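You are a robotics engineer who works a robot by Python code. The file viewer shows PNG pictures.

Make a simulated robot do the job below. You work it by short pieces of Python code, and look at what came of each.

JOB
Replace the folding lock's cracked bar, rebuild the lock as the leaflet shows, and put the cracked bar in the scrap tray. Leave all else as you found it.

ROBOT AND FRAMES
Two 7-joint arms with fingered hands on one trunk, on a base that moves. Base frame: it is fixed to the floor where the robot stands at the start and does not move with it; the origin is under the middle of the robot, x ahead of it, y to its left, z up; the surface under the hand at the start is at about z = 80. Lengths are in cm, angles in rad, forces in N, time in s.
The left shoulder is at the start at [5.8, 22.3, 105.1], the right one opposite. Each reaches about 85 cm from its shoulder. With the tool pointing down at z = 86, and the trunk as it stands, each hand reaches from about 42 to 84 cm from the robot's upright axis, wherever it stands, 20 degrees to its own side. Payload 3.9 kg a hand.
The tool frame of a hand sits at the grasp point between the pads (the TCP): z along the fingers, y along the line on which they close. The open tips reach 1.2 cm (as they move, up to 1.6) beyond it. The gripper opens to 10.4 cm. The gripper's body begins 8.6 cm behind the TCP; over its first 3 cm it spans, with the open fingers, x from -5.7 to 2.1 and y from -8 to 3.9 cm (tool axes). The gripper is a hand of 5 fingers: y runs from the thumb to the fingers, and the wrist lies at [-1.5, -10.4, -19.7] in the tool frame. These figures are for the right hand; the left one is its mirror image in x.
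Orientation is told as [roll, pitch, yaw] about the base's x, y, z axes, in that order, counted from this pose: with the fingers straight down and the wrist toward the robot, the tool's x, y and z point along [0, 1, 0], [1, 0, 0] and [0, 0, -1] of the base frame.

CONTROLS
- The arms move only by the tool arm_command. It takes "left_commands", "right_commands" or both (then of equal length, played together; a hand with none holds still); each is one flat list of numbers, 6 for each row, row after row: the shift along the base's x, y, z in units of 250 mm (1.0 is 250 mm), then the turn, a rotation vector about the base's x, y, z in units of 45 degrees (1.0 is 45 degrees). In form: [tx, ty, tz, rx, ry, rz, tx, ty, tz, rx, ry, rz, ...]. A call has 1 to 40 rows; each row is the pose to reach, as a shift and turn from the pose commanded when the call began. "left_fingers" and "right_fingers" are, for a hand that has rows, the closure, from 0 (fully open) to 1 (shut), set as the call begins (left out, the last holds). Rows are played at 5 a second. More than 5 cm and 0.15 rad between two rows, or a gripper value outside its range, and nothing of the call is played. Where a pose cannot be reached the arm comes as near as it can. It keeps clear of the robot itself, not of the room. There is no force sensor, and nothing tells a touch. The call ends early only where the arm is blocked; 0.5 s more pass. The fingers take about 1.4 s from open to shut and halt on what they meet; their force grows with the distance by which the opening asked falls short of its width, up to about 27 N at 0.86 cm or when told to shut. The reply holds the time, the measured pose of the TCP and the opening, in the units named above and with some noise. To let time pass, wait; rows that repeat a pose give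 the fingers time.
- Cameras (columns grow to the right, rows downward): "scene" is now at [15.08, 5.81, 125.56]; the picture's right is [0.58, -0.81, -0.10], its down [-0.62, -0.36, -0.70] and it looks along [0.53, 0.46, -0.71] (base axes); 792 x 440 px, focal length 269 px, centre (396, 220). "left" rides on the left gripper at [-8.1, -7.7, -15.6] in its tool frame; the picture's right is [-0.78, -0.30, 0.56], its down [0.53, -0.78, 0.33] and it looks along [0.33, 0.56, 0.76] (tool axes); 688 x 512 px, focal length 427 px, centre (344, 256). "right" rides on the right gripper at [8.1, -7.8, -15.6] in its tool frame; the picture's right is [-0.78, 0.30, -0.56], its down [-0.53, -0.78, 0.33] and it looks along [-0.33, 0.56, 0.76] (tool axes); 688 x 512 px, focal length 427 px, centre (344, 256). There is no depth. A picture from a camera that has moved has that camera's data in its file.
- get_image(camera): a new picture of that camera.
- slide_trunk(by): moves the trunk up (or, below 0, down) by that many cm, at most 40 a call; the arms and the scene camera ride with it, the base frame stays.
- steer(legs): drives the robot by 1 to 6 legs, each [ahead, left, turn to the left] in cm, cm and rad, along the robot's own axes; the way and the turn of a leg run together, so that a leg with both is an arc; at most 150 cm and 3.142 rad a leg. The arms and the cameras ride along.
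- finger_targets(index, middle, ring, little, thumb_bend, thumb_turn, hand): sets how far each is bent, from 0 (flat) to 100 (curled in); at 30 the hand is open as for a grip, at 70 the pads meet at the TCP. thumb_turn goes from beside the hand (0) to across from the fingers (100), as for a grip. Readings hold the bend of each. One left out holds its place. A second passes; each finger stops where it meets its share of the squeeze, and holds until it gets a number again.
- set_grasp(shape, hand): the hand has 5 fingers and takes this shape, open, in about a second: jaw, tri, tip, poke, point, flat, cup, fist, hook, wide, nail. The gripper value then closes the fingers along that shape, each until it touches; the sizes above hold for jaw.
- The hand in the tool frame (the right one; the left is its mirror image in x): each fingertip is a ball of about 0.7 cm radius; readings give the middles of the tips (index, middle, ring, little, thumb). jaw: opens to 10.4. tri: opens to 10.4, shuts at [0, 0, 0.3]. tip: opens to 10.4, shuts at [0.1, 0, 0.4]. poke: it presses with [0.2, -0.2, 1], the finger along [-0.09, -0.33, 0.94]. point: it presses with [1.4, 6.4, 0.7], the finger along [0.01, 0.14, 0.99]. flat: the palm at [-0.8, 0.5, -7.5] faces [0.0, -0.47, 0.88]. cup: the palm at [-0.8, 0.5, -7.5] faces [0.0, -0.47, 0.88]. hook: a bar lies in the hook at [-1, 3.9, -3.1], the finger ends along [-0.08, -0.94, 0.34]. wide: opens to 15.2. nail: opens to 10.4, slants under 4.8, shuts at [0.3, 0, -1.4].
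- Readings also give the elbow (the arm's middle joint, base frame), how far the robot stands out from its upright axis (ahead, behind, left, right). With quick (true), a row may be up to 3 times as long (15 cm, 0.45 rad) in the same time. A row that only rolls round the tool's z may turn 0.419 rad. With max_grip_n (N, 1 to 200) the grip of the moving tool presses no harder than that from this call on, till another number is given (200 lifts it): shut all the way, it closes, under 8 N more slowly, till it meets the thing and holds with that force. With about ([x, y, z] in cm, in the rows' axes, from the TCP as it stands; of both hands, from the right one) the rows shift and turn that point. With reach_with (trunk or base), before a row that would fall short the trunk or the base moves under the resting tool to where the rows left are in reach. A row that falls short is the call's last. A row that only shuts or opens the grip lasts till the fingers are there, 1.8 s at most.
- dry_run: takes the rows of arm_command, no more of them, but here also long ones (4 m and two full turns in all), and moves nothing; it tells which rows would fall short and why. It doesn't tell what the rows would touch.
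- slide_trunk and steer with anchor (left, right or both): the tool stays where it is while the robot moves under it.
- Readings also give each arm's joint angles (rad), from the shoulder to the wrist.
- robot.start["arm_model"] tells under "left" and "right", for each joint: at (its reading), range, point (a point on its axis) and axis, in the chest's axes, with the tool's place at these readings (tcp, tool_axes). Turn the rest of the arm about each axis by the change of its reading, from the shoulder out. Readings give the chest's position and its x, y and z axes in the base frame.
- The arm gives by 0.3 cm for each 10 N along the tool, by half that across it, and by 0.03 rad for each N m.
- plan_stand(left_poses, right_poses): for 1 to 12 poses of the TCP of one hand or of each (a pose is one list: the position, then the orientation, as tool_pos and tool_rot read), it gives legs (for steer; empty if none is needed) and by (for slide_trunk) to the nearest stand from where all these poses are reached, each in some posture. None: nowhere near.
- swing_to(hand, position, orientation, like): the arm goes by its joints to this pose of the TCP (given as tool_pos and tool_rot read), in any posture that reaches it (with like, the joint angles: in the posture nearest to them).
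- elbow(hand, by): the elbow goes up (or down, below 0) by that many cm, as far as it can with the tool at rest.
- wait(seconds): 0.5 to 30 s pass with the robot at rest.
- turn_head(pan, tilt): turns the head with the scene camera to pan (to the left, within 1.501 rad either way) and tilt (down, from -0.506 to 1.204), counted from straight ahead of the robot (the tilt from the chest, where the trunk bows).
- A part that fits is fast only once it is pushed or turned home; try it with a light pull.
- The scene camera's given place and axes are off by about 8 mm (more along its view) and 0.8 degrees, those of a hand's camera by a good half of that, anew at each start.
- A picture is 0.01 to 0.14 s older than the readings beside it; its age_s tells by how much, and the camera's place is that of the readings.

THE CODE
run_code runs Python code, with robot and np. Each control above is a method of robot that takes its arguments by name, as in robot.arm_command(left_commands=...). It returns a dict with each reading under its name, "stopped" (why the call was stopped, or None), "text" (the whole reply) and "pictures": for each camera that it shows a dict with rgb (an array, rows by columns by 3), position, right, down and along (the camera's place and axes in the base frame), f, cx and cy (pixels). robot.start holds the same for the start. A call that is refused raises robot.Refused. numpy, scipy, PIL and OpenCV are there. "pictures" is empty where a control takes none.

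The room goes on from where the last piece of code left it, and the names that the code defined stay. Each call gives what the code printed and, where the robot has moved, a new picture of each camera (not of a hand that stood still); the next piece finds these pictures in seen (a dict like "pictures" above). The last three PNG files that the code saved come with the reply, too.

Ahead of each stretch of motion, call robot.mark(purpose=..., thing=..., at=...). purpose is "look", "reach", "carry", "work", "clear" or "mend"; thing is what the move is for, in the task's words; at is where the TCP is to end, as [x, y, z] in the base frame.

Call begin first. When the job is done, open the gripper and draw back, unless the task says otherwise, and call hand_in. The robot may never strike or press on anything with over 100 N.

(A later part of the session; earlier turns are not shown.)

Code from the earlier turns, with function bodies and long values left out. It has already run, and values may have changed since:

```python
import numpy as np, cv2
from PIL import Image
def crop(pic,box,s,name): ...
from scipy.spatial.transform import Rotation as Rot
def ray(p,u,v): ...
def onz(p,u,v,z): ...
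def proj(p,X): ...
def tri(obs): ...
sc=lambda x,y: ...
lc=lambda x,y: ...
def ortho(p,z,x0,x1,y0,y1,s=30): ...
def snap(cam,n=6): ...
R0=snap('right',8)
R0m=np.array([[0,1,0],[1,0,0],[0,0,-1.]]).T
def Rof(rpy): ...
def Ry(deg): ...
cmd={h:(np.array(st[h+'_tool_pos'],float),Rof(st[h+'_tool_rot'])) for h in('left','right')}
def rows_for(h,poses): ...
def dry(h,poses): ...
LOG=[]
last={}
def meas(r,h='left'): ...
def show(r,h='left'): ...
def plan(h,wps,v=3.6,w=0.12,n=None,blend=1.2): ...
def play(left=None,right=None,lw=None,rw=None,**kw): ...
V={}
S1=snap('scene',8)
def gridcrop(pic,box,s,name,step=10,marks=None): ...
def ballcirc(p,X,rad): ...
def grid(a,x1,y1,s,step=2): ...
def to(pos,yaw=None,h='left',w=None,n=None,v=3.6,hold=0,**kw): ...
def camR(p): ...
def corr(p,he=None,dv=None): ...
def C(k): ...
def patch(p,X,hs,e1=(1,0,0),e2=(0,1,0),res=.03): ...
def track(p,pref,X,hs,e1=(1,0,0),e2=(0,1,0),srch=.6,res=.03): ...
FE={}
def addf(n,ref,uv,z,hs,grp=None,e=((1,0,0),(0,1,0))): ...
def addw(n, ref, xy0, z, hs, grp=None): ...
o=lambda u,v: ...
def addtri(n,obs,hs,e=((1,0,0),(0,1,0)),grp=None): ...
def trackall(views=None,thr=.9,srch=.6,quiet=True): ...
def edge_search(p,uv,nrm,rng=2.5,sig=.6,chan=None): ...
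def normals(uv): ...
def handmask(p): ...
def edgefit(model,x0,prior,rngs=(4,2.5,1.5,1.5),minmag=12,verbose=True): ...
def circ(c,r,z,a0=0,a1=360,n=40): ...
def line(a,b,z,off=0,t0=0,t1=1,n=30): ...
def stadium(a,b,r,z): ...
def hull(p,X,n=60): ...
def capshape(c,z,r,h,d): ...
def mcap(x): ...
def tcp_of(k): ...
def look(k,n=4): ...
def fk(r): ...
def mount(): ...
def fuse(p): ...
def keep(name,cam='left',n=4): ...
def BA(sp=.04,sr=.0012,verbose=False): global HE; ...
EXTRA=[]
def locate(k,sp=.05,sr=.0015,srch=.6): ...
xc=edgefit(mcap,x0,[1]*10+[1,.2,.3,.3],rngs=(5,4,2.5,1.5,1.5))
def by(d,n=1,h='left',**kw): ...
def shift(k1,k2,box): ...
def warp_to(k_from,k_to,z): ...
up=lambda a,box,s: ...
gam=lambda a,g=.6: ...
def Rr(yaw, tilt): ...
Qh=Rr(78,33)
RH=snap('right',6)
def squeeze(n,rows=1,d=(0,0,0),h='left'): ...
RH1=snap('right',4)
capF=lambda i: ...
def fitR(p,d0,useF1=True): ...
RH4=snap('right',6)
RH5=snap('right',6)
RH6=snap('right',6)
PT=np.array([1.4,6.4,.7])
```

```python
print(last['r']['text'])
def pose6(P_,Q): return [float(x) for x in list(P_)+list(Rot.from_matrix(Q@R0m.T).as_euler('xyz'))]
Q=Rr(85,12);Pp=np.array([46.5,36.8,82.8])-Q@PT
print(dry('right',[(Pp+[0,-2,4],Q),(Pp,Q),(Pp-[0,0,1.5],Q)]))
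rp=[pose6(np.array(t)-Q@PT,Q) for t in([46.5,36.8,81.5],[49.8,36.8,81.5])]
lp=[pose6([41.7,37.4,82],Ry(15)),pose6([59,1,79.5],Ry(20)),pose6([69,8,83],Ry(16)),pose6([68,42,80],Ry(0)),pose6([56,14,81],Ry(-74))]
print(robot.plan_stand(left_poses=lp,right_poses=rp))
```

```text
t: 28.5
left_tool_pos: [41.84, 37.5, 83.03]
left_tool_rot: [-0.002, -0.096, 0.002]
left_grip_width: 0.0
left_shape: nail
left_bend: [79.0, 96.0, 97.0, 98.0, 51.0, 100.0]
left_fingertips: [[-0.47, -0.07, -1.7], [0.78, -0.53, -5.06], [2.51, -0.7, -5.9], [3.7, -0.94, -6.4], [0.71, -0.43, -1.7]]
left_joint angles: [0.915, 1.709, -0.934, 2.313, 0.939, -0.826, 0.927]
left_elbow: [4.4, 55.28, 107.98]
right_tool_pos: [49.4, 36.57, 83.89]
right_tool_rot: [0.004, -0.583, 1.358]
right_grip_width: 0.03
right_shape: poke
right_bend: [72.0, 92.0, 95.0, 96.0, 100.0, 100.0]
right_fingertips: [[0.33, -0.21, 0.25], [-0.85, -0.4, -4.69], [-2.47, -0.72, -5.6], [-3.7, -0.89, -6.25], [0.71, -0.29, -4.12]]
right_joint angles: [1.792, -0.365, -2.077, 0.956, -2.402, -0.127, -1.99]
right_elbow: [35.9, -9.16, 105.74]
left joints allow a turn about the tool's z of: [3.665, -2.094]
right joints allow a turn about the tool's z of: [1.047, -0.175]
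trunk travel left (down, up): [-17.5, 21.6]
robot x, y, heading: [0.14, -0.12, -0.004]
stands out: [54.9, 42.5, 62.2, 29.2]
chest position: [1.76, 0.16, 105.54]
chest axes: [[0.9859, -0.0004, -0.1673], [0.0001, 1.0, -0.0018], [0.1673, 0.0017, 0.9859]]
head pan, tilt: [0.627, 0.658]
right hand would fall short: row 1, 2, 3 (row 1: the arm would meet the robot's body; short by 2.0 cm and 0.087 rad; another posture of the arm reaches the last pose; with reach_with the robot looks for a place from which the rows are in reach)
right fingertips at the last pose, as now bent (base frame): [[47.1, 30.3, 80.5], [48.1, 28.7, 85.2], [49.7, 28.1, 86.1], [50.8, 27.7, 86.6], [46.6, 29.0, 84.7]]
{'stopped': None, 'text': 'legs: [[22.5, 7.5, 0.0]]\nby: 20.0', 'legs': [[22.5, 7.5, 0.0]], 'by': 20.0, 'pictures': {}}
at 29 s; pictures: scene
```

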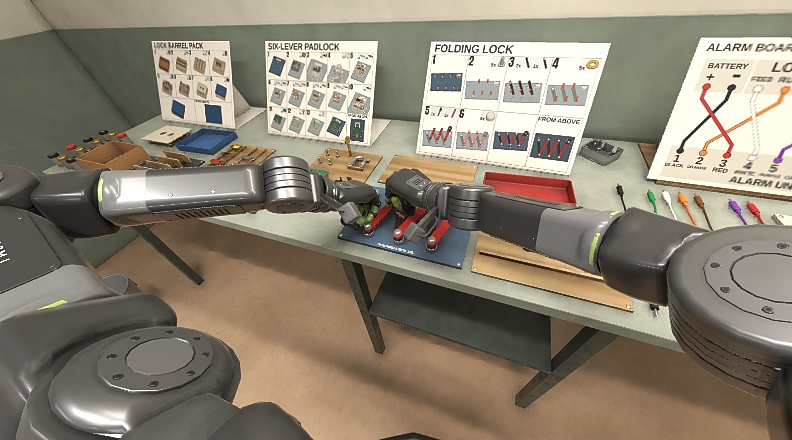

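```python
AMS=robot.start['arm_model']
def fk_ch(h,q):
    A=AMS[h];Rm=np.eye(3);t=np.zeros(3);ax=[];pt=[]
    for a,p,d in zip(np.array(A['axis']),np.array(A['point']),np.array(q)-A['at']):
        a=a/np.linalg.norm(a);ax.append(Rm@a);pt.append(Rm@p+t)
        K=np.array([[0,-a[2],a[1]],[a[2],0,-a[0]],[-a[1],a[0],0]]);M=np.eye(3)+np.sin(d)*K+(1-np.cos(d))*K@K
        t=t+Rm@(p-M@p);Rm=Rm@M
    return Rm@A['tcp']+t,Rm@np.array(A['tool_axes']).T,np.array(ax),np.array(pt)
CH0=np.array([1.8,0.1,105.6]);CHA=np.array(robot.start['chest axes']).T
def ik(h,P_,Q,base,q0):
    Rb=Rot.from_euler('z',base[2]).as_matrix();Pc=CHA.T@(Rb.T@(np.array(P_)-[base[0],base[1],0])-CH0);Qc=CHA.T@Rb.T@Q
    rg=np.array(AMS[h]['range']);lo,hi=rg[:,0].copy(),rg[:,1];q=np.array(q0,float)
    for it in range(60):
        p,Rm,ax,pt=fk_ch(h,q);e=np.r_[(Pc-p)/30,Rot.from_matrix(Qc@Rm.T).as_rotvec()]
        J=np.r_[np.cross(ax,p-pt).T/30,ax.T];Ji=J.T@np.linalg.inv(J@J.T+1e-3*np.eye(6))
        g=np.exp(-(q-lo)/.3)-np.exp(-(hi-q)/.3)
        dq=Ji@e+(np.eye(7)-Ji@J)@g*(.5 if it<50 else 0);q=np.clip(q+dq*min(1,.4/np.abs(dq).max()),lo,hi)
    m=np.minimum(q-lo,hi-q);return q,np.linalg.norm(e),m.min(),m.argmin()+1
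Qp=Rr(85,12)
tasks={'R hold F1':('right',np.array([46.5,36.8,82])-Qp@PT,Qp),'R hold B1':('right',np.array([49.8,36.8,82])-Qp@PT,Qp),
 'R red1':('right',[48.3,37,83],Ry(90)),'R crack':('right',[49.2,33.6,82],Ry(121)),'R rails':('right',[56,14,81],Ry(106)),'R spare':('right',[59,1,79.5],Ry(20)),'R scrap':('right',[69,8,83],Ry(16)),
 'L F1':('left',[41.7,37.4,82],Ry(15)),'L F2':('left',[43.6,30.3,82],Ry(15)),'L B2':('left',[56.7,30,82],Ry(-30)),'L park':('left',[69,38,80],Ry(0)),'L red':('left',[50,30,82],Ry(-90)),'L crack':('left',[49,33.6,82],Ry(-59)),
 'L rails':('left',[58,10,81],Ry(-74)),'L spare':('left',[59,1,79.5],Ry(20)),'L scrap':('left',[69,8,83],Ry(16))}
q0={'left':last['r']['left_joint angles'],'right':[1.6,.4,-1.4,1.6,-2,0.5,-1.5]}
bases=[(0,0,0),(0,8,0),(0,10,.1),(3,8,.15),(0,15,.15),(0,15,.28),(3,12,.28),(0,20,.28)]
print(' '*10,bases)
for k,(h,P_,Q) in tasks.items():
    out=[]
    for b in bases:
        q,e,m,j=ik(h,P_,Q,b,q0[h]);out.append('  ----  ' if e>.01 else '%.2f j%d '%(m,j))
    print(k.ljust(10),'|'.join(out))
print('bin',onz(S1,130,280,30),onz(S1,160,305,30),onz(S1,150,325,0),'legs',onz(S1,379,352,0),onz(S1,520,405,0),onz(S1,198,284,0),'edge',onz(S1,300,243,80),onz(S1,600,337,80))
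```

```text
[(0, 0, 0), (0, 8, 0), (0, 10, 0.1), (3, 8, 0.15), (0, 15, 0.15), (0, 15, 0.28), (3, 12, 0.28), (0, 20, 0.28)]
R hold F1    ----  |  ----  |  ----  |0.00 j7 |  ----  |  ----  |0.31 j7 |  ----  
R hold B1    ----  |  ----  |  ----  |  ----  |  ----  |  ----  |  ----  |  ----  
R red1       ----  |  ----  |  ----  |  ----  |  ----  |  ----  |  ----  |  ----  
R crack      ----  |  ----  |  ----  |  ----  |  ----  |  ----  |  ----  |  ----  
R rails      ----  |  ----  |  ----  |  ----  |  ----  |  ----  |  ----  |  ----  
R spare    0.73 j5 |0.74 j5 |0.70 j5 |0.59 j4 |0.67 j4 |0.55 j4 |0.45 j4 |0.56 j4 
R scrap    0.32 j2 |0.57 j2 |0.68 j7 |0.82 j5 |0.65 j7 |0.71 j7 |0.77 j5 |0.61 j7 
L F1       0.21 j4 |0.11 j4 |0.17 j4 |0.11 j4 |0.20 j4 |0.31 j4 |0.20 j4 |0.33 j4 
L F2       0.18 j4 |0.15 j4 |0.24 j4 |0.16 j4 |0.31 j4 |0.42 j4 |0.29 j4 |0.48 j4 
L B2       0.84 j4 |0.76 j4 |0.84 j4 |0.77 j4 |0.89 j4 |0.79 j2 |0.89 j4 |0.68 j2 
L park     0.95 j6 |0.91 j6 |0.92 j2 |0.92 j6 |0.76 j2 |0.52 j2 |0.68 j2 |0.44 j2 
L red      0.60 j6 |0.70 j6 |0.71 j6 |0.70 j6 |0.75 j6 |0.72 j6 |0.73 j6 |0.69 j2 
L crack    0.82 j4 |0.68 j4 |0.74 j4 |0.68 j4 |0.75 j4 |0.88 j4 |0.76 j4 |0.86 j4 
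L rails    0.87 j6 |0.83 j2 |0.62 j2 |0.66 j2 |0.42 j2 |0.19 j2 |0.37 j2 |0.02 j2 
L spare    0.54 j6 |0.36 j2 |0.16 j2 |0.19 j2 |  ----  |  ----  |  ----  |  ----  
L scrap    0.66 j2 |0.43 j2 |0.17 j2 |0.25 j2 |  ----  |  ----  |  ----  |  ----  
bin [ -7.51 152.74  30.  ] [ -4.73 125.56  30.  ] [-19.05 155.19   0.  ] legs [37.57 46.17  0.  ] [ 52.52 -10.43   0.  ] [  8.08 157.69   0.  ] edge [31.75 50.35 80.  ] [44.28 -7.29 80.  ]
at 29 s; pictures: none, as the robot has not moved
```

```python
seeds=[[1.79,-.2,-2.07,1.2,-2.4,-.5,-1.99],[1.79,0,-1.6,1.4,-2.0,-.6,-2.0],[1.8,0,-1.8,1.4,1.0,.6,1.0],[1.8,0,-1.8,1.4,-.5,.6,2.4],[1.2,0,-1.2,1.4,0.5,.6,1.5]]
bases=[(0,0,0),(0,8,0),(0,10,.1),(3,8,.15),(0,15,.28),(0,20,.28)]
for k,(h,P_,Q) in tasks.items():
    if h!='right' or k in('R spare','R scrap'):continue
    for b in bases:
        rs=[ik(h,P_,Q,b,s) for s in seeds];rs=[(i,x) for i,x in enumerate(rs) if x[1]<.01]
        print(k,b,[(i,np.round(x[0],1).tolist(),round(x[2],2),int(x[3])) for i,x in rs if i in(0,2)])
```

```text
R hold F1 (0, 0, 0) [(2, [1.8, -0.3, -1.9, 1.0, -0.9, 0.5, 2.6], np.float64(0.11), 2)]
R hold F1 (0, 8, 0) [(0, [2.2, -0.3, -2.4, 1.3, -2.5, -0.3, -1.6], np.float64(0.14), 3), (2, [2.0, -0.1, -2.1, 1.3, -0.6, 0.3, 2.4], np.float64(0.31), 2)]
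R hold F1 (0, 10, 0.1) [(0, [2.2, -0.1, -2.4, 1.5, -2.4, -0.2, -1.8], np.float64(0.13), 3), (2, [2.1, 0.0, -2.2, 1.5, -0.3, 0.2, 2.2], np.float64(0.32), 3)]
R hold F1 (3, 8, 0.15) [(0, [2.2, -0.0, -2.4, 1.6, -2.2, -0.1, -1.9], np.float64(0.18), 3), (2, [2.2, -0.0, -2.3, 1.6, 0.3, 0.1, 1.8], np.float64(0.24), 3)]
R hold F1 (0, 15, 0.28) [(0, [2.2, 0.3, -2.5, 1.8, -2.3, -0.1, -2.1], np.float64(0.1), 3), (2, [2.2, 0.4, -2.4, 1.8, 0.2, 0.1, 1.7], np.float64(0.15), 3)]
R hold F1 (0, 20, 0.28) [(0, [2.3, 0.5, -2.5, 1.9, -2.4, -0.1, -2.1], np.float64(0.04), 3), (2, [2.2, 0.5, -2.4, 1.9, -0.1, 0.1, 1.9], np.float64(0.12), 3)]
R hold B1 (0, 0, 0) [(2, [1.7, -0.3, -1.7, 0.8, -1.1, 0.7, 2.5], np.float64(0.08), 2)]
R hold B1 (0, 8, 0) [(0, [2.1, -0.3, -2.5, 1.2, -2.6, -0.4, -1.5], np.float64(0.1), 3), (2, [1.8, -0.1, -1.9, 1.2, -0.8, 0.5, 2.5], np.float64(0.33), 2)]
R hold B1 (0, 10, 0.1) [(0, [2.2, -0.1, -2.5, 1.4, -2.5, -0.3, -1.7], np.float64(0.09), 3), (2, [2.0, 0.1, -2.1, 1.4, -0.6, 0.3, 2.4], np.float64(0.46), 3)]
R hold B1 (3, 8, 0.15) [(0, [2.2, -0.1, -2.4, 1.5, -2.4, -0.2, -1.8], np.float64(0.12), 3), (2, [2.1, 0.0, -2.3, 1.5, -0.3, 0.2, 2.2], np.float64(0.3), 3)]
R hold B1 (0, 15, 0.28) [(0, [2.2, 0.3, -2.5, 1.7, -2.4, -0.2, -1.9], np.float64(0.04), 3), (2, [2.1, 0.4, -2.3, 1.7, -0.4, 0.2, 2.3], np.float64(0.24), 3)]
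R hold B1 (0, 20, 0.28) [(2, [2.1, 0.6, -2.3, 1.8, -0.7, 0.2, 2.4], np.float64(0.28), 3)]
R red1 (0, 0, 0) []
R red1 (0, 8, 0) [(2, [1.7, -0.4, -1.6, 0.7, -1.2, 0.9, 2.6], np.float64(0.01), 2)]
R red1 (0, 10, 0.1) [(2, [1.9, -0.2, -1.9, 1.0, -1.0, 0.8, 2.7], np.float64(0.23), 2)]
R red1 (3, 8, 0.15) [(2, [2.0, -0.2, -2.1, 1.2, -0.8, 0.6, 2.7], np.float64(0.21), 2)]
R red1 (0, 15, 0.28) [(2, [2.1, 0.1, -2.2, 1.5, -0.7, 0.5, 2.7], np.float64(0.33), 3)]
R red1 (0, 20, 0.28) [(2, [2.2, 0.3, -2.3, 1.6, -0.8, 0.4, 2.6], np.float64(0.3), 3)]
R crack (0, 0, 0) []
R crack (0, 8, 0) []
R crack (0, 10, 0.1) [(2, [1.7, -0.2, -1.6, 0.7, -1.0, 1.3, 1.9], np.float64(0.17), 2)]
R crack (3, 8, 0.15) [(0, [2.1, -0.4, -2.6, 0.9, -2.9, -1.0, -1.6], np.float64(0.0), 3), (2, [1.7, -0.1, -1.6, 0.9, -1.0, 1.2, 2.1], np.float64(0.25), 2)]
R crack (0, 15, 0.28) [(2, [1.7, 0.3, -1.6, 1.2, -1.0, 1.1, 2.1], np.float64(0.67), 2)]
R crack (0, 20, 0.28) [(2, [1.7, 0.4, -1.7, 1.4, -1.0, 1.1, 2.1], np.float64(0.82), 2)]
R rails (0, 0, 0) [(2, [1.7, -0.1, -1.6, 0.6, -1.0, 1.2, 2.0], np.float64(0.26), 2)]
R rails (0, 8, 0) [(2, [1.7, 0.1, -1.6, 0.9, -1.0, 1.2, 2.0], np.float64(0.52), 2)]
R rails (0, 10, 0.1) [(2, [1.7, 0.4, -1.6, 1.2, -1.0, 1.1, 2.0], np.float64(0.75), 2)]
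R rails (3, 8, 0.15) [(2, [1.7, 0.4, -1.7, 1.4, -1.1, 1.0, 2.2], np.float64(0.82), 7)]
R rails (0, 15, 0.28) [(2, [1.7, 0.8, -1.6, 1.5, -1.1, 1.1, 2.1], np.float64(0.89), 6)]
R rails (0, 20, 0.28) [(2, [1.7, 0.9, -1.6, 1.5, -1.0, 1.2, 2.0], np.float64(0.84), 6)]
at 29 s; pictures: none, as the robot has not moved
```

```python
Image.fromarray(gam(np.hstack([up(q['rgb'],(300,220,420,360),3) for q in(RH,RH1,RH4,RH5)]),.7)).save('a.png')
for r in LOG[-12:]:
    print(r['t'],r['chest position'],r['chest axes'][0],r['chest axes'][1][2],'L',r['left_tool_pos'],r['left_tool_rot'],'R',r['right_tool_pos'],r['right_bend'][0],r['right_joint angles'])
```

```text
8.3 [1.85, -0.09, 105.62] [0.986, -0.0001, -0.1666] 0.0 L [41.47, 37.36, 82.37] [-0.004, -0.006, 0.003] R [38.06, -24.16, 99.92] 30.0 [2.164, 1.236, -1.386, 2.403, -1.635, 1.611, -1.981]
9.1 [1.86, -0.07, 105.61] [0.986, 0.0, -0.1667] -0.0002 L [41.52, 37.59, 82.53] [-0.004, -0.004, 0.001] R [38.07, -24.13, 99.93] 30.0 [2.164, 1.236, -1.384, 2.403, -1.634, 1.611, -1.981]
11.4 [1.89, -0.04, 105.61] [0.9859, -0.0001, -0.1671] -0.0005 L [41.4, 37.51, 82.86] [-0.004, 0.003, 0.0] R [38.1, -24.11, 99.94] 30.0 [2.164, 1.234, -1.384, 2.403, -1.634, 1.611, -1.981]
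13.8 [1.89, -0.02, 105.61] [0.986, -0.0001, -0.167] -0.0006 L [41.53, 37.54, 82.58] [-0.002, 0.001, 0.002] R [38.1, -24.09, 99.94] 71.0 [2.164, 1.236, -1.384, 2.403, -1.634, 1.611, -1.981]
19.5 [2.0, 0.29, 105.8] [0.986, -0.0005, -0.1668] -0.003 L [41.55, 37.53, 82.44] [-0.004, 0.001, 0.0] R [49.51, 36.74, 86.06] 71.0 [1.868, -0.365, -2.108, 0.984, -2.311, -0.141, -1.993]
20.8 [2.02, 0.31, 105.59] [0.9857, -0.0005, -0.1685] -0.0027 L [41.72, 37.43, 82.3] [-0.002, -0.091, 0.001] R [49.49, 36.56, 83.98] 71.0 [1.796, -0.358, -2.079, 0.965, -2.402, -0.127, -1.988]
21.6 [1.91, 0.2, 105.59] [0.9858, -0.0005, -0.1678] -0.002 L [41.85, 37.44, 82.5] [-0.002, -0.092, 0.001] R [49.52, 36.54, 83.78] 70.0 [1.787, -0.361, -2.077, 0.955, -2.403, -0.133, -1.991]
22.5 [1.89, 0.18, 105.58] [0.9858, -0.0003, -0.1677] -0.0018 L [41.79, 37.52, 82.37] [-0.001, -0.097, 0.003] R [49.61, 36.65, 83.76] 71.0 [1.787, -0.367, -2.08, 0.944, -2.403, -0.138, -1.988]
25.0 [2.0, 0.24, 105.57] [0.9857, -0.0005, -0.1683] -0.0027 L [41.66, 37.51, 82.65] [-0.002, -0.089, 0.003] R [49.66, 36.69, 83.74] 70.0 [1.787, -0.365, -2.079, 0.948, -2.403, -0.136, -1.99]
26.0 [1.95, 0.2, 105.58] [0.9858, -0.0004, -0.1679] -0.0022 L [41.79, 37.46, 82.77] [-0.004, -0.086, 0.002] R [49.69, 36.77, 83.79] 71.0 [1.784, -0.367, -2.079, 0.941, -2.403, -0.14, -1.99]
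27.1 [1.95, 0.19, 105.58] [0.9858, -0.0003, -0.1678] -0.0021 L [41.84, 37.48, 83.09] [-0.003, -0.09, 0.002] R [49.59, 36.93, 83.56] 69.0 [1.772, -0.374, -2.075, 0.929, -2.407, -0.14, -1.997]
28.5 [1.76, 0.16, 105.54] [0.9859, -0.0004, -0.1673] -0.0018 L [41.84, 37.5, 83.03] [-0.002, -0.096, 0.002] R [49.4, 36.57, 83.89] 72.0 [1.792, -0.365, -2.077, 0.956, -2.402, -0.127, -1.99]
at 29 s; pictures: a.png
```

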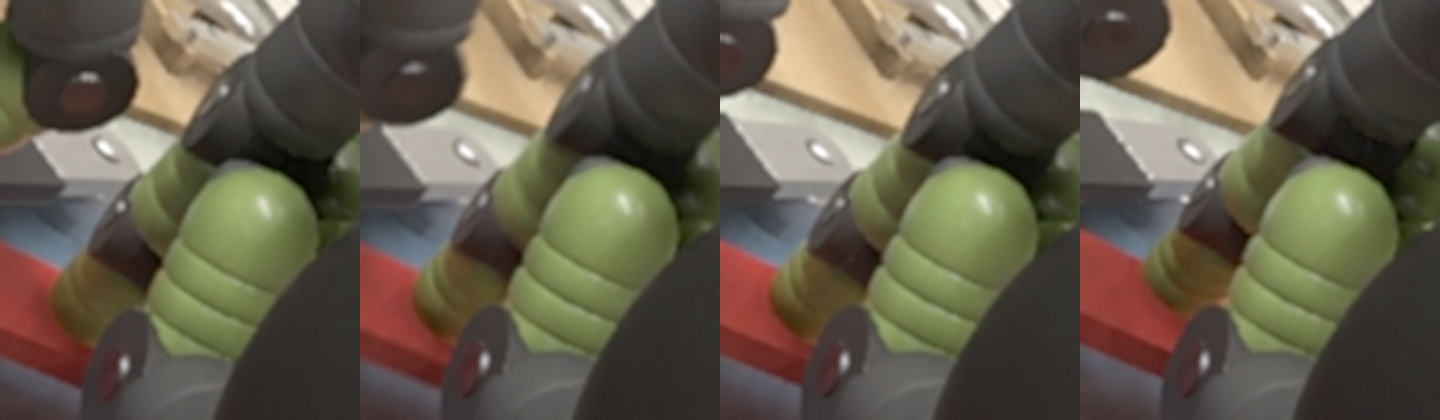

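```python
def handcaps(kind,h):
    c=[]
    W=(-1.5,-10.4,-19.7)
    for m in[(0.6,1.8,-8.8),(-1.2,2.0,-8.8),(-3,1.7,-9),(-4.4,1.0,-9.5)]:
        c.append((m,(m[0]*.7-.4,-4.5,-14),1.6))
    c.append(((-1.5,-5,-14.5),W,3.4))
    for x,dy in((-1.1,0),(-2.8,-.2),(-4.3,-.8)):
        c+=[((x,2.2+dy,-8),(x,3.2+dy,-3.7),.85),((x,3.2+dy,-3.7),(x,.6+dy,-2.9),.8),((x,.6+dy,-2.9),(x,-.4+dy,-4.7),.75)]
    if kind=='poke':
        c+=[((.6,2.4,-7.8),(.5,3.2,-3.5),.9),((.5,3.2,-3.5),(.2,.2,.3),.75)]
        c+=[((0,-4.5,-11),(.6,-4.2,-6),1.6),((.6,-4.2,-6),(1.5,-2.1,-3.5),1.0),((1.5,-2.1,-3.5),(1.5,.2,-4.4),.85)]
    else:
        c+=[((.6,2.4,-7.8),(.5,3.9,-3.6),.9),((.5,3.9,-3.6),(.2,2.0,.3),.75),((.5,3.5,-3.6),(.2,1.4,.3),.75)]
        c+=[((0,-4.8,-11),(0,-5.2,-6),1.7),((0,-5.2,-6),(0,-3.8,-2.2),1.05),((0,-3.8,-2.2),(0,-1.8,.3),.85)]
    c+=[((8.5,-8.5,-16.6),(8.5,-8.5,-16.61),2.9),((8.5,-8.5,-16.6),(1,-9,-19),1.)]
    pts=[];rad=[]
    for a,b,r_ in c:
        a,b=np.array(a,float),np.array(b,float);n=max(2,int(np.linalg.norm(b-a)/.7)+1)
        pts+=list(np.linspace(a,b,n));rad+=[r_]*n
    pts=np.array(pts)
    if h=='left':pts[:,0]*=-1
    return pts,np.array(rad)
from scipy.spatial.distance import cdist
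HP={(k,h):handcaps(k,h) for k in('poke','tip') for h in('left','right')}
def clear2(PL,QL,PR,QR,kl='tip',kr='poke'):
    a,ra=HP[kl,'left'];b,rb=HP[kr,'right'];D=cdist(PL+a@QL.T,PR+b@QR.T)-ra[:,None]-rb[None];return D.min()
PIN=dict(zip(['F1','B1','F2','B2','F3'],xc[:10].reshape(5,2)))
bars={'F1':[('B1',82.78)],'B1':[('F1',82.78),('F2',82.12)]}
out={}
for cap,lst in bars.items():
  for other,z in lst:
    u=(PIN[other]-PIN[cap])/13.1;res_=[]
    for ly in(15,0,-15,-30,-45,-60,-75,-90,-105):
        QL=Rr(ly,4);PL=np.r_[PIN[cap],83.4]-QL@[-.1,0,.35];row=[]
        for ry in(15,30,45,60,75,90,105):
            QR=Rr(ry,18);best=None
            for d in np.arange(3,10,.25):
                PR=np.r_[PIN[cap]+u*d,z+.7]-QR@[.2,.15,.3]
                if clear2(PL,QL,PR,QR)>.4:best=d;break
            row.append('%5.2f'%best if best else '  -  ')
        print(cap,other,'left yaw',ly,' '.join(row))
```

```text
F1 B1 left yaw 15   -     -     -     -     -    6.00  6.50
F1 B1 left yaw 0   -     -     -    9.75  7.25  6.75  6.25
F1 B1 left yaw -15   -     -    9.25  8.00  7.50  7.00  6.50
F1 B1 left yaw -30   -     -    9.75  8.00  7.00  6.50  6.75
F1 B1 left yaw -45   -     -    9.50  7.75  7.25  7.25  7.50
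F1 B1 left yaw -60   -     -    9.25  8.50  8.00  7.25  7.50
F1 B1 left yaw -75   -     -     -    9.25  8.50  8.25  7.75
F1 B1 left yaw -90   -     -     -    9.25  8.75  8.50  8.00
F1 B1 left yaw -105   -     -     -    9.50  8.75  8.25  8.00
B1 F1 left yaw 15   -     -     -     -     -     -     -  
B1 F1 left yaw 0   -     -     -     -     -     -     -  
B1 F1 left yaw -15  9.75  9.75   -     -     -     -     -  
B1 F1 left yaw -30  9.25  9.50  8.75  8.75   -     -     -  
B1 F1 left yaw -45  6.75  3.50  6.00  6.00  6.50  8.25   -  
B1 F1 left yaw -60  3.25  4.00  4.75  5.25  6.75  8.25  9.00
B1 F1 left yaw -75  3.75  4.75  5.50  5.75  7.25  8.50  9.00
B1 F1 left yaw -90  4.75  5.75  6.25  6.50  7.50  8.75  9.25
B1 F1 left yaw -105  5.50  6.50  7.25  7.25  7.50  9.00  9.50
B1 F2 left yaw 15  9.00  9.25  9.25  9.25   -     -     -  
B1 F2 left yaw 0  7.00  8.25  8.75  8.50  7.75  7.50  8.50
B1 F2 left yaw -15  8.25  7.75  4.50  5.00  5.50  5.50  6.25
B1 F2 left yaw -30  6.25  3.00  3.00  3.75  4.75  5.25  6.75
B1 F2 left yaw -45  3.00  3.25  3.75  4.75  5.50  5.75  7.00
B1 F2 left yaw -60  3.25  4.00  4.50  5.75  6.25  6.50  7.25
B1 F2 left yaw -75  4.25  5.00  5.75  6.50  7.25  7.25  7.50
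B1 F2 left yaw -90  5.25  6.00  6.50  7.25  8.25  8.25  8.25
B1 F2 left yaw -105  6.25  6.50  7.25  7.75  8.75  9.25  9.00
at 29 s; pictures: none, as the robot has not moved
```

```python
Qh=Rr(75,18);TIP=np.array([.2,.15,.3])
tasks={'R hold1':('right',np.r_[48.5,37.1,82]-Qh@TIP,Qh),'R hold1 up':('right',np.r_[48.5,35,90]-Qh@TIP,Qh),'R hold2':('right',np.r_[50.3,30.1,82]-Qh@TIP,Qh),
 'L F1':('left',[41.7,37.4,83.8],Rr(-30,4)),'L F1up':('left',[41.7,39,92],Rr(-30,4)),'L B2':('left',[56.7,30,83.8],Ry(-45)),'L park':('left',[69,38,81],Ry(-30)),'L park2':('left',[66,46,81],Ry(-30)),'L peg':('left',[63,40,81],Ry(-30)),'L crack':('left',[49,33.6,82],Ry(-59)),
 'L rails':('left',[58,10,81],Ry(-74)),'L spare':('left',[59,1,79.5],Ry(20)),'L spare up':('left',[59,1,88],Ry(20)),'L scrap':('left',[68,9,83],Ry(16)),'L scrap up':('left',[68,9,90],Ry(16))}
q0={'left':last['r']['left_joint angles'],'right':last['r']['right_joint angles']}
bases=[(0,0,0),(0,7,0),(0,10,0),(2,8,.08),(0,10,.1),(3,8,.15),(2,11,.1),(3,12,.15)]
print(' '*10,bases)
for k,(h,P_,Q) in tasks.items():
    out=[]
    for b in bases:
        q,e,m,j=ik(h,P_,Q,b,q0[h]);out.append('    ----     ' if e>.01 else '%.2f j%d %5.2f'%(m,j,q[1]))
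    print(k.ljust(10),'|'.join(out))
```

```text
[(0, 0, 0), (0, 7, 0), (0, 10, 0), (2, 8, 0.08), (0, 10, 0.1), (3, 8, 0.15), (2, 11, 0.1), (3, 12, 0.15)]
R hold1        ----     |0.02 j2 -0.39|0.12 j2 -0.28|0.34 j2 -0.06|0.35 j7 -0.00|0.45 j2  0.05|0.46 j2  0.06|0.58 j2  0.18
R hold1 up     ----     |0.08 j2 -0.33|0.17 j2 -0.23|0.22 j2 -0.18|0.22 j3 -0.11|0.46 j7  0.13|0.28 j3 -0.04|0.47 j7  0.25
R hold2    0.00 j2 -0.40|0.22 j2 -0.18|0.25 j3 -0.08|0.47 j3  0.09|0.29 j3  0.08|0.55 j7  0.24|0.49 j3  0.21|0.55 j7  0.36
L F1       0.41 j4  1.72|0.26 j4  1.58|0.21 j4  1.48|0.23 j4  1.44|0.28 j4  1.28|0.24 j4  1.33|0.20 j4  1.31|0.19 j4  1.22
L F1up     0.47 j4  1.74|0.31 j4  1.61|0.25 j4  1.50|0.28 j4  1.45|0.32 j4  1.30|0.29 j4  1.34|0.24 j4  1.33|0.23 j4  1.25
L B2       0.87 j6  1.04|0.86 j4  0.95|0.84 j4  0.89|0.84 j4  0.85|0.91 j6  0.74|0.86 j4  0.77|0.84 j4  0.77|0.84 j4  0.70
L park     0.77 j4  0.72|0.92 j6  0.70|0.94 j6  0.67|0.93 j6  0.62|0.85 j4  0.49|0.93 j2  0.53|0.95 j6  0.56|0.90 j2  0.50
L park2    0.69 j4  0.82|0.89 j6  0.85|0.91 j6  0.84|0.90 j6  0.78|0.91 j6  0.66|0.90 j6  0.69|0.92 j6  0.73|0.92 j6  0.67
L peg      0.91 j6  0.96|0.94 j6  0.92|0.94 j6  0.89|0.94 j6  0.83|0.94 j6  0.72|0.94 j6  0.75|0.94 j6  0.77|0.94 j6  0.71
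L crack    0.82 j4  1.24|0.69 j4  1.15|0.65 j4  1.10|0.66 j4  1.06|0.74 j4  0.95|0.68 j4  0.98|0.65 j4  0.98|0.64 j4  0.91
L rails    0.87 j6  0.60|0.85 j2  0.45|0.78 j2  0.38|0.75 j2  0.35|0.62 j2  0.22|0.66 j2  0.26|0.65 j2  0.25|0.57 j2  0.17
L spare    0.54 j6  0.20|0.39 j2 -0.01|0.30 j2 -0.10|0.28 j2 -0.13|0.16 j2 -0.24|0.19 j2 -0.21|0.15 j2 -0.25|0.06 j2 -0.34
L spare up 0.53 j6  0.20|0.39 j2 -0.01|0.30 j2 -0.10|0.28 j2 -0.13|0.16 j2 -0.24|0.19 j2 -0.21|0.15 j2 -0.25|0.06 j2 -0.34
L scrap    0.66 j6  0.31|0.52 j2  0.12|0.43 j2  0.03|0.40 j2  0.00|0.25 j2 -0.16|0.31 j2 -0.09|0.28 j2 -0.13|0.18 j2 -0.22
L scrap up 0.62 j6  0.30|0.51 j2  0.11|0.42 j2  0.02|0.40 j2 -0.00|0.24 j2 -0.16|0.31 j2 -0.09|0.27 j2 -0.13|0.18 j2 -0.22
at 29 s; pictures: none, as the robot has not moved
```

```python
print('base edge?',onz(R0,20,506,25),onz(S1,410,434,25),onz(S1,410,434,35))
robot.mark(purpose='mend',thing='hands clear of the lock for a better stand and grip',at=[39.5,39.5,89])
r=play(left=plan('left',[(cmd['left'][0]+[0,0,3.5],cmd['left'][1]),([39.5,39.5,89],Rr(-30,4))],n=7),right=plan('right',[(cmd['right'][0]+[0,-1,3.5],cmd['right'][1])],n=5),lw=2.5)
r=robot.set_grasp(shape='tip',hand='left');last['r']=r;show(r);print(r['left_fingertips'])
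keep('tipopen');locate('tipopen')
```

```text
base edge? [27.69  7.95 25.  ] [20.19 16.3  25.  ] [19.68 15.24 35.  ]
t 31.6 stopped None pos [39.33 39.12 89.16] err [-0.17 -0.38  0.16] rot [-0.002, -0.075, -0.523] w 2.48 tips [-0.24, 2.02, -1.39] [-0.17, -1.98, -1.54] chest [1.96, 0.33, 105.62]
t 31.6 stopped None pos [49.33 35.65 87.02] err [-0.14 -0.26  0.22] rot [0.005, -0.574, 1.358] w 0.03 tips [0.29, 0.13, 0.29] [0.71, -0.29, -4.12] chest [1.96, 0.33, 105.62]
t 32.5 stopped None pos [39.24 39.18 89.17] err [-0.26 -0.32  0.17] rot [-0.002, -0.075, -0.523] w 9.74 tips [-0.03, 5.72, 0.35] [-0.14, -5.8, 0.29] chest [1.95, 0.33, 105.62]
[[-0.03, 5.72, 0.35], [0.84, -0.36, -4.81], [2.45, -0.68, -5.49], [3.65, -0.8, -6.19], [-0.14, -5.8, 0.29]]
tipopen feat 7 rms 0.35 tcp [39.27 39.44 89.03] rpy [0.0011, -0.0759, -0.5251] err [-0.23 -0.06  0.03]
at 33 s; pictures: scene, right, left
```

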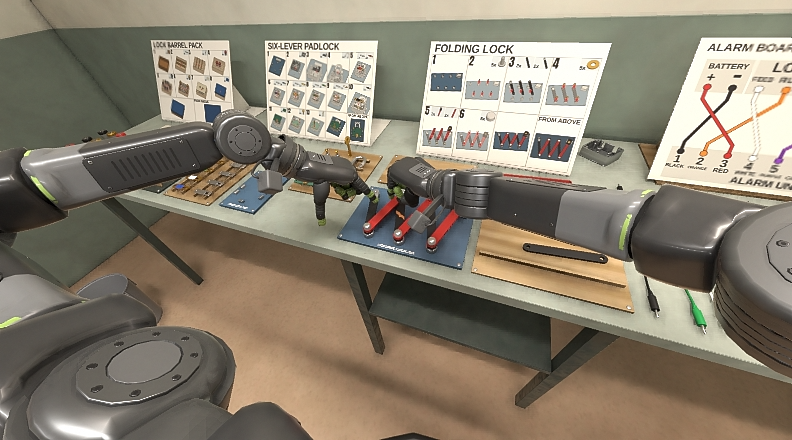

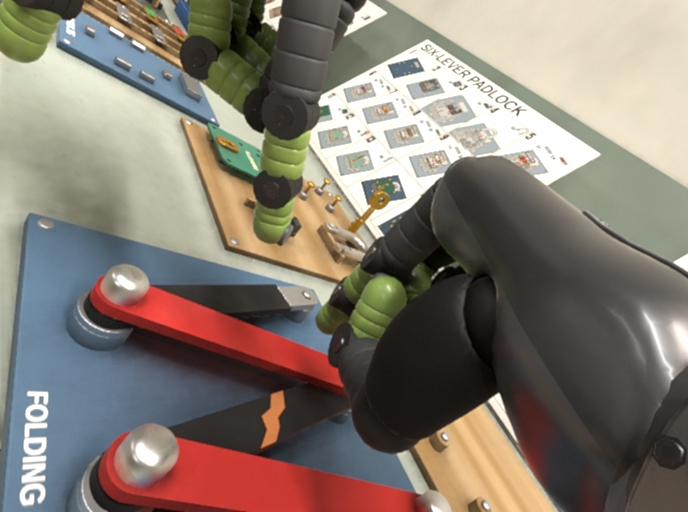

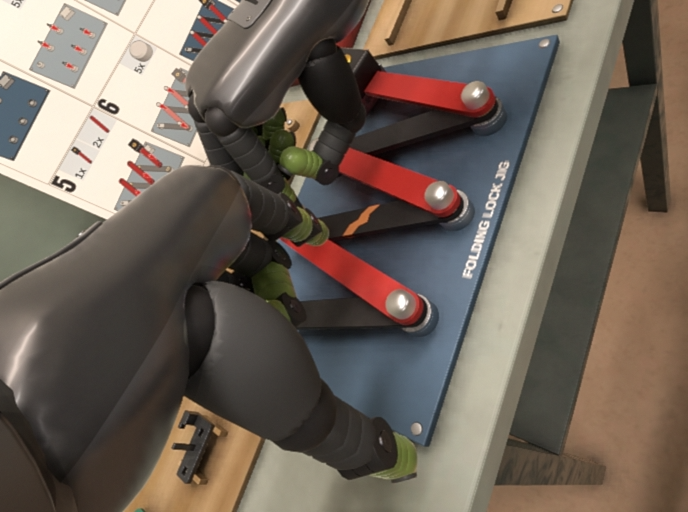

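```python
p=keep('tipopen',n=10);Image.fromarray(up(p['rgb'],(20,0,240,200),6)).save('a.png')
locate('tipopen',srch=1.)
r=robot.steer(legs=[[1.8,8,0.08]],anchor='both');last['r']=r;LOG.append(r);print(r['text'])
keep('steered',n=6);locate('steered',srch=1.2)
```

```text
tipopen feat 7 rms 0.35 tcp [39.27 39.44 89.03] rpy [0.0012, -0.0759, -0.5251] err [-0.23 -0.06  0.03]
t: 35.2
left_tool_pos: [39.31, 39.24, 89.04]
left_tool_rot: [-0.005, -0.071, -0.519]
left_grip_width: 9.83
left_shape: tip
left_bend: [31.0, 93.0, 95.0, 96.0, 33.0, 99.0]
left_fingertips: [[-0.03, 5.72, 0.35], [0.84, -0.36, -4.81], [2.45, -0.68, -5.49], [3.65, -0.8, -6.19], [0.02, -5.91, 0.22]]
left_joint angles: [1.026, 1.559, -0.731, 2.318, 1.529, -0.962, 0.192]
left_elbow: [4.71, 63.45, 105.07]
right_tool_pos: [49.24, 35.88, 86.87]
right_tool_rot: [0.0, -0.576, 1.371]
right_grip_width: 0.03
right_shape: poke
right_bend: [71.0, 93.0, 95.0, 96.0, 100.0, 100.0]
right_fingertips: [[0.29, 0.13, 0.29], [-0.91, -0.45, -4.67], [-2.47, -0.72, -5.6], [-3.7, -0.89, -6.25], [0.71, -0.29, -4.12]]
right_joint angles: [1.794, 0.103, -1.868, 1.511, -2.499, 0.113, -2.103]
right_elbow: [41.9, -12.55, 106.2]
trunk travel left (down, up): [-17.5, 21.7]
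robot x, y, heading: [1.98, 7.97, 0.085]
stands out: [55.2, 42.4, 62.1, 30.1]
chest position: [3.29, 8.41, 105.56]
chest axes: [[0.9823, 0.0817, -0.1683], [-0.0833, 0.9965, -0.0023], [0.1675, 0.0163, 0.9857]]
head pan, tilt: [0.627, 0.658]
steered feat 6 rms 0.37 tcp [39.21 39.47 89.04] rpy [-0.0049, -0.0702, -0.5191] err [-0.29 -0.03  0.04]
at 35 s; pictures: scene, left, a.png
```

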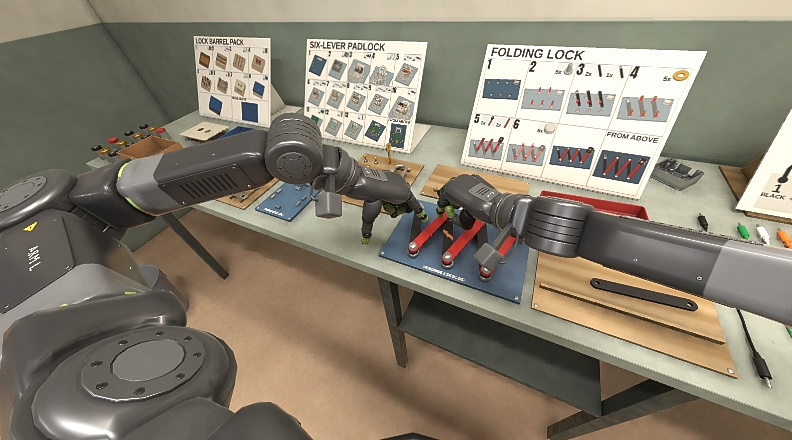

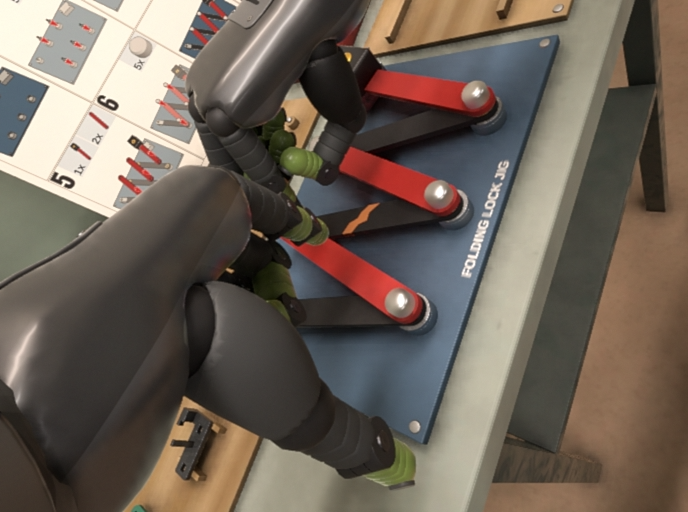

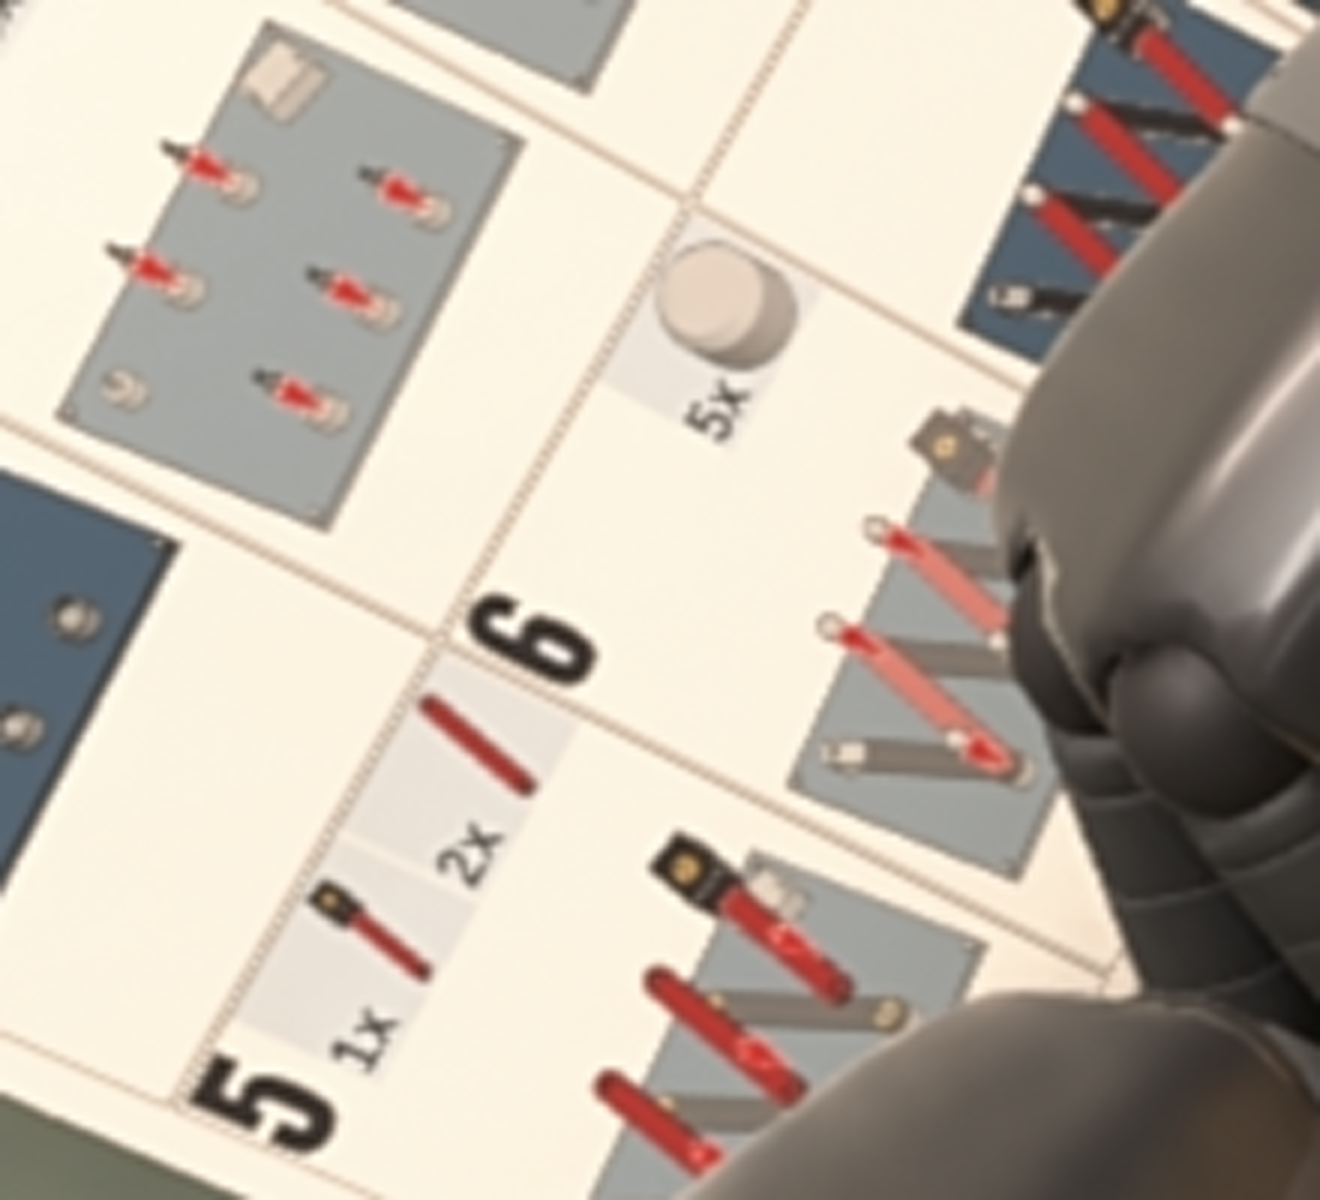

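```python
addf('scFR','tipopen',(544.3,43.5),80.42,.55)
addf('scRL','tipopen',(559,9),80.25,.4)
for k in('F1_g','F1_g2','F1_t2','F1_p2','F1_p3','F1_p4','F1_r'):
    for f in FE.values():f['obs'].pop(k,None)
SKIP={'nailopen','F1_g','F1_g2','F1_t2','F1_p2','F1_p3','F1_p4','F1_r'}
def retrack(srch=.5): trackall([k for k in V if k not in SKIP],srch=srch)
retrack();BA();retrack();BA(verbose=True)
CS={k:C(k) for k in('start','aboveF1','F1_86','F1_83')}
def capshape(c,z,r,h,d):  # cylinder with a chamfer d
    return np.concatenate([circ(c,r,z,n=48),circ(c,r,z+h-d,n=48),circ(c,r-d,z+h,n=48)])
x0=xc.copy();x0[10]+=FE['crack']['X'][2]-82.12;x0[12:]=[1.,.15]
xc=edgefit(mcap,x0,[1]*10+[1,.2,.3,.3],rngs=(5,4,2.5,1.5,1.5))
c=C('tipopen');gridcrop(c,(330,50,560,350),4,'a.png',20,marks=[(hull(c,capF(i)),(0,255,255)) for i in(0,2,4)])
```

```text
HE [-0.1385, 0.2761, -0.4507, -0.0017, 0.0024, 0.0083] sd [0.0885, 0.0965, 0.1351, 0.0034, 0.0021, 0.0043] rms px 0.083 {'brd': 80.44, 'jig': 80.82, 'peg': 81.45}
HE [-0.1614, 0.2941, -0.4422, -0.0023, 0.003, 0.007] sd [0.0889, 0.0977, 0.1445, 0.0034, 0.0021, 0.0043] rms px 0.108 {'brd': 80.37, 'jig': 80.81, 'peg': 81.41}
F1_83 11 [0.022, -0.075, 0.055] [-0.0, 0.3, 0.6]
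F1_86 11 [-0.105, 0.023, 0.029] [-2.0, -0.0, -0.1]
F1_p 11 [0.027, 0.011, -0.049] [0.8, -0.1, 0.5]
F1_t 11 [-0.001, 0.029, 0.008] [0.0, -0.5, 0.3]
aboveF1 16 [0.036, 0.055, 0.003] [-0.6, -0.4, 0.1]
hold0 7 [-0.043, 0.026, 0.002] [0.0, 0.5, -0.9]
hold1 5 [0.02, -0.029, -0.006] [-0.5, 0.6, -0.3]
start 17 [-0.001, -0.059, 0.031] [1.1, 0.3, -1.4]
steered 8 [-0.022, 0.053, -0.05] [6.5, 2.3, -0.1]
tipopen 9 [0.051, -0.017, -0.017] [-1.9, -4.3, 1.6]
tF [40.32 32.71 80.81] [0.08 0.07 0.14]
tG [41.07 30.23 80.81] [0.08 0.07 0.14]
tK [41.62 28.06 80.81] [0.09 0.07 0.14]
tJ [42.07 26.25 80.81] [0.1  0.08 0.14]
scFL [37.74 42.48 80.87] [0.07 0.07 0.14]
corFL [37.11 42.83 80.58] [0.08 0.07 0.14]
crack [48.87 33.54 82.32] [0.08 0.07 0.14]
key [57.93 22.9  85.02] [0.26 0.12 0.25]
scP [65.14 24.49 80.37] [0.17 0.13 0.18]
peg2 [62.43 40.76 81.41] [0.11 0.12 0.16]
peg3 [63.62 36.43 81.4 ] [0.11 0.12 0.16]
peg4 [64.86 32.09 81.41] [0.12 0.13 0.16]
peg5 [66.   27.69 81.4 ] [0.13 0.14 0.16]
lf5 [78.83 43.08 85.31] [0.25 0.21 0.21]
lfc [75.55 45.66 80.48] [0.18 0.18 0.19]
scBL [70.95 50.77 80.37] [0.16 0.17 0.18]
pl10 [76.17 67.79 90.4 ] [0.26 0.25 0.21]
scFR [40.84 21.16 85.97] [0.88 1.   1.17]
scRL [ 3526.71 -4401.81 -4445.97] [21.67 17.34 12.24]
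fit [41.343, 37.152, 55.211, 37.198, 43.65, 30.411, 56.297, 29.919, 45.215, 23.488, 83.085, 0.799, 0.852, 0.093] sd [0.006, 0.006, 0.018, 0.01, 0.013, 0.006, 0.015, 0.003, 0.011, 0.006, 0.013, 0.002, 0.024, 0.026] n 693 mad px 0.22
at 35 s; pictures: a.png
```

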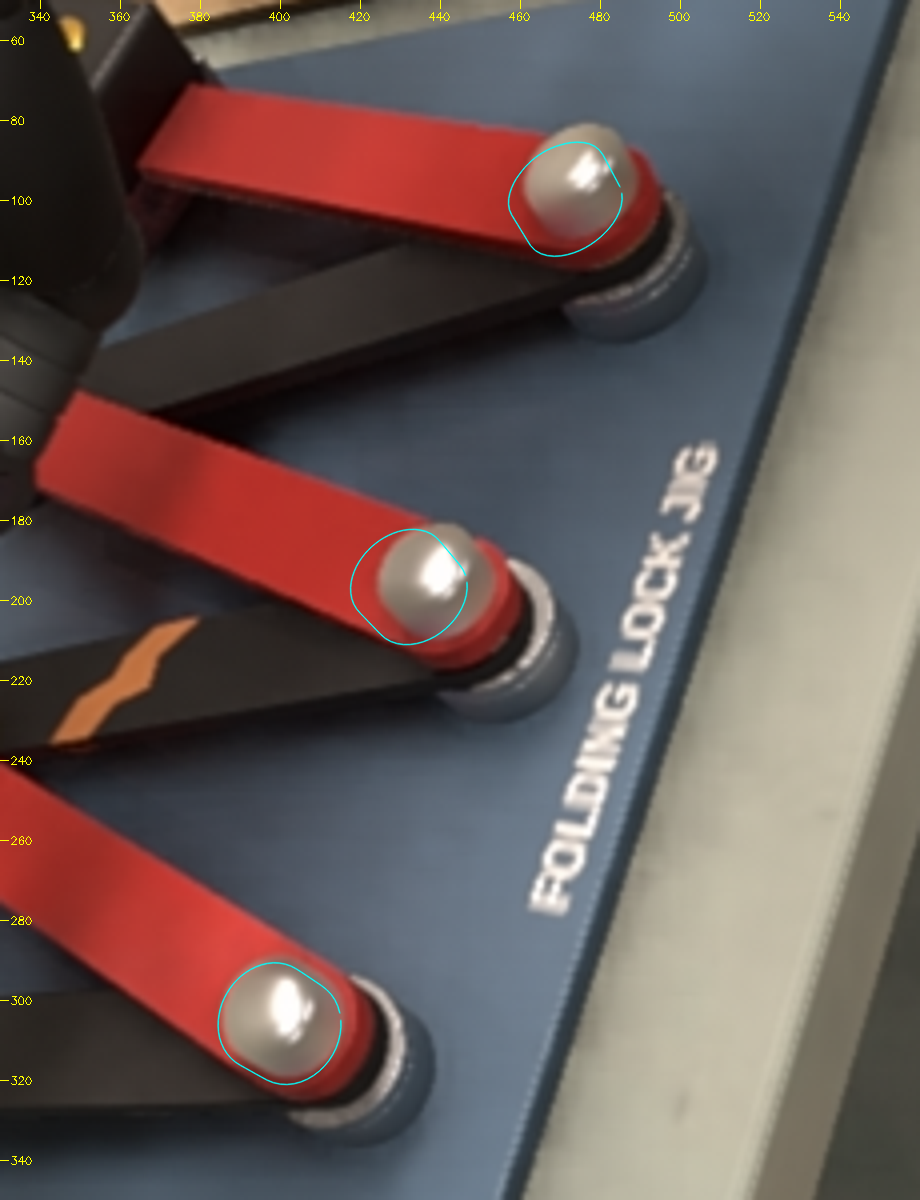

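```python
del FE['scFR'],FE['scRL']
SKIP|={'steered'}
for f in FE.values():f['obs'].pop('steered',None)
FE['crack']['gone']=True;FE['crack']['obs']={k:v for k,v in FE['crack']['obs'].items() if k in('start','aboveF1','F1_86','F1_83')}
for f in FE.values():f['X0']=f['X'].copy()
EXTRA[:]=[lambda he,dv,X,gz:np.concatenate([(x-FE[k].setdefault('X0',FE[k]['X'].copy()))/3. for k,x in X.items()])]
BA();retrack();BA(verbose=True)
for vn in('tipopen','hold1','start'):
    c=C(vn);print(vn,{k:np.round(f['obs'][vn]-proj(c,f['X']),1).tolist() for k,f in FE.items() if vn in f['obs']})
```

```text
HE [-0.1288, 0.3288, -0.4951, -0.0012, 0.0014, 0.0077] sd [0.0898, 0.1058, 0.1515, 0.0034, 0.0022, 0.0043] rms px 0.079 {'brd': 80.51, 'jig': 80.78, 'peg': 81.51}
HE [-0.1292, 0.3296, -0.4905, -0.0012, 0.0014, 0.0076] sd [0.0899, 0.1059, 0.1516, 0.0034, 0.0022, 0.0043] rms px 0.089 {'brd': 80.51, 'jig': 80.78, 'peg': 81.51}
F1_83 11 [0.022, -0.073, 0.053] [0.1, 0.3, 0.7]
F1_86 11 [-0.108, 0.02, 0.022] [-2.1, -0.0, -0.1]
F1_p 10 [0.028, 0.013, -0.05] [1.0, -0.2, 0.5]
F1_t 10 [-0.0, 0.031, 0.007] [0.2, -0.6, 0.3]
aboveF1 16 [0.033, 0.044, -0.009] [-1.0, -0.3, 0.2]
hold0 6 [-0.041, 0.029, -0.002] [0.1, 0.3, -0.8]
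hold1 5 [0.021, -0.026, -0.007] [-0.2, 0.5, -0.2]
start 17 [-0.009, -0.066, 0.023] [0.9, 1.0, -0.9]
tipopen 6 [0.042, 0.029, -0.034] [0.7, -1.0, 0.5]
tF [40.3  32.72 80.78] [0.09 0.08 0.14]
tG [41.05 30.23 80.78] [0.09 0.08 0.14]
tK [41.6  28.06 80.79] [0.1  0.08 0.14]
tJ [42.05 26.24 80.78] [0.1  0.08 0.14]
scFL [37.73 42.53 80.79] [0.09 0.08 0.15]
corFL [37.08 42.83 80.6 ] [0.09 0.09 0.15]
crack [48.7  33.5  82.51] [0.09 0.08 0.15]
key [57.78 22.91 85.13] [0.25 0.13 0.25]
scP [64.96 24.5  80.51] [0.17 0.14 0.18]
peg2 [62.34 40.72 81.51] [0.11 0.13 0.16]
peg3 [63.51 36.4  81.51] [0.11 0.13 0.16]
peg4 [64.76 32.07 81.51] [0.12 0.13 0.16]
peg5 [65.87 27.68 81.5 ] [0.14 0.14 0.16]
lf5 [78.68 43.01 85.43] [0.25 0.21 0.21]
lfc [75.39 45.59 80.62] [0.19 0.19 0.19]
scBL [70.83 50.7  80.51] [0.17 0.17 0.18]
pl10 [76.05 67.67 90.54] [0.26 0.25 0.21]
tipopen {'tF': [0.0, 0.0], 'tG': [0.0, 0.0], 'tK': [0.0, -0.1], 'tJ': [0.0, -0.1], 'scFL': [-0.1, 0.0], 'peg5': [-0.0, 0.1]}
hold1 {'tF': [-0.0, 0.0], 'tG': [0.0, -0.0], 'tK': [0.1, -0.0], 'tJ': [-0.0, 0.0], 'scBL': [-0.0, -0.0]}
start {'tF': [-0.0, 0.0], 'tG': [-0.0, 0.1], 'tK': [-0.0, 0.0], 'tJ': [0.0, -0.1], 'scFL': [0.0, -0.0], 'corFL': [0.1, 0.1], 'crack': [-0.2, -0.0], 'key': [-0.0, 0.1], 'scP': [0.0, 0.0], 'peg2': [0.1, -0.1], 'peg3': [0.0, -0.1], 'peg4': [-0.1, -0.0], 'peg5': [-0.1, 0.1], 'lf5': [-0.0, -0.0], 'lfc': [0.2, -0.1], 'scBL': [-0.0, 0.2], 'pl10': [-0.0, -0.1]}
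at 35 s; pictures: none, as the robot has not moved
```

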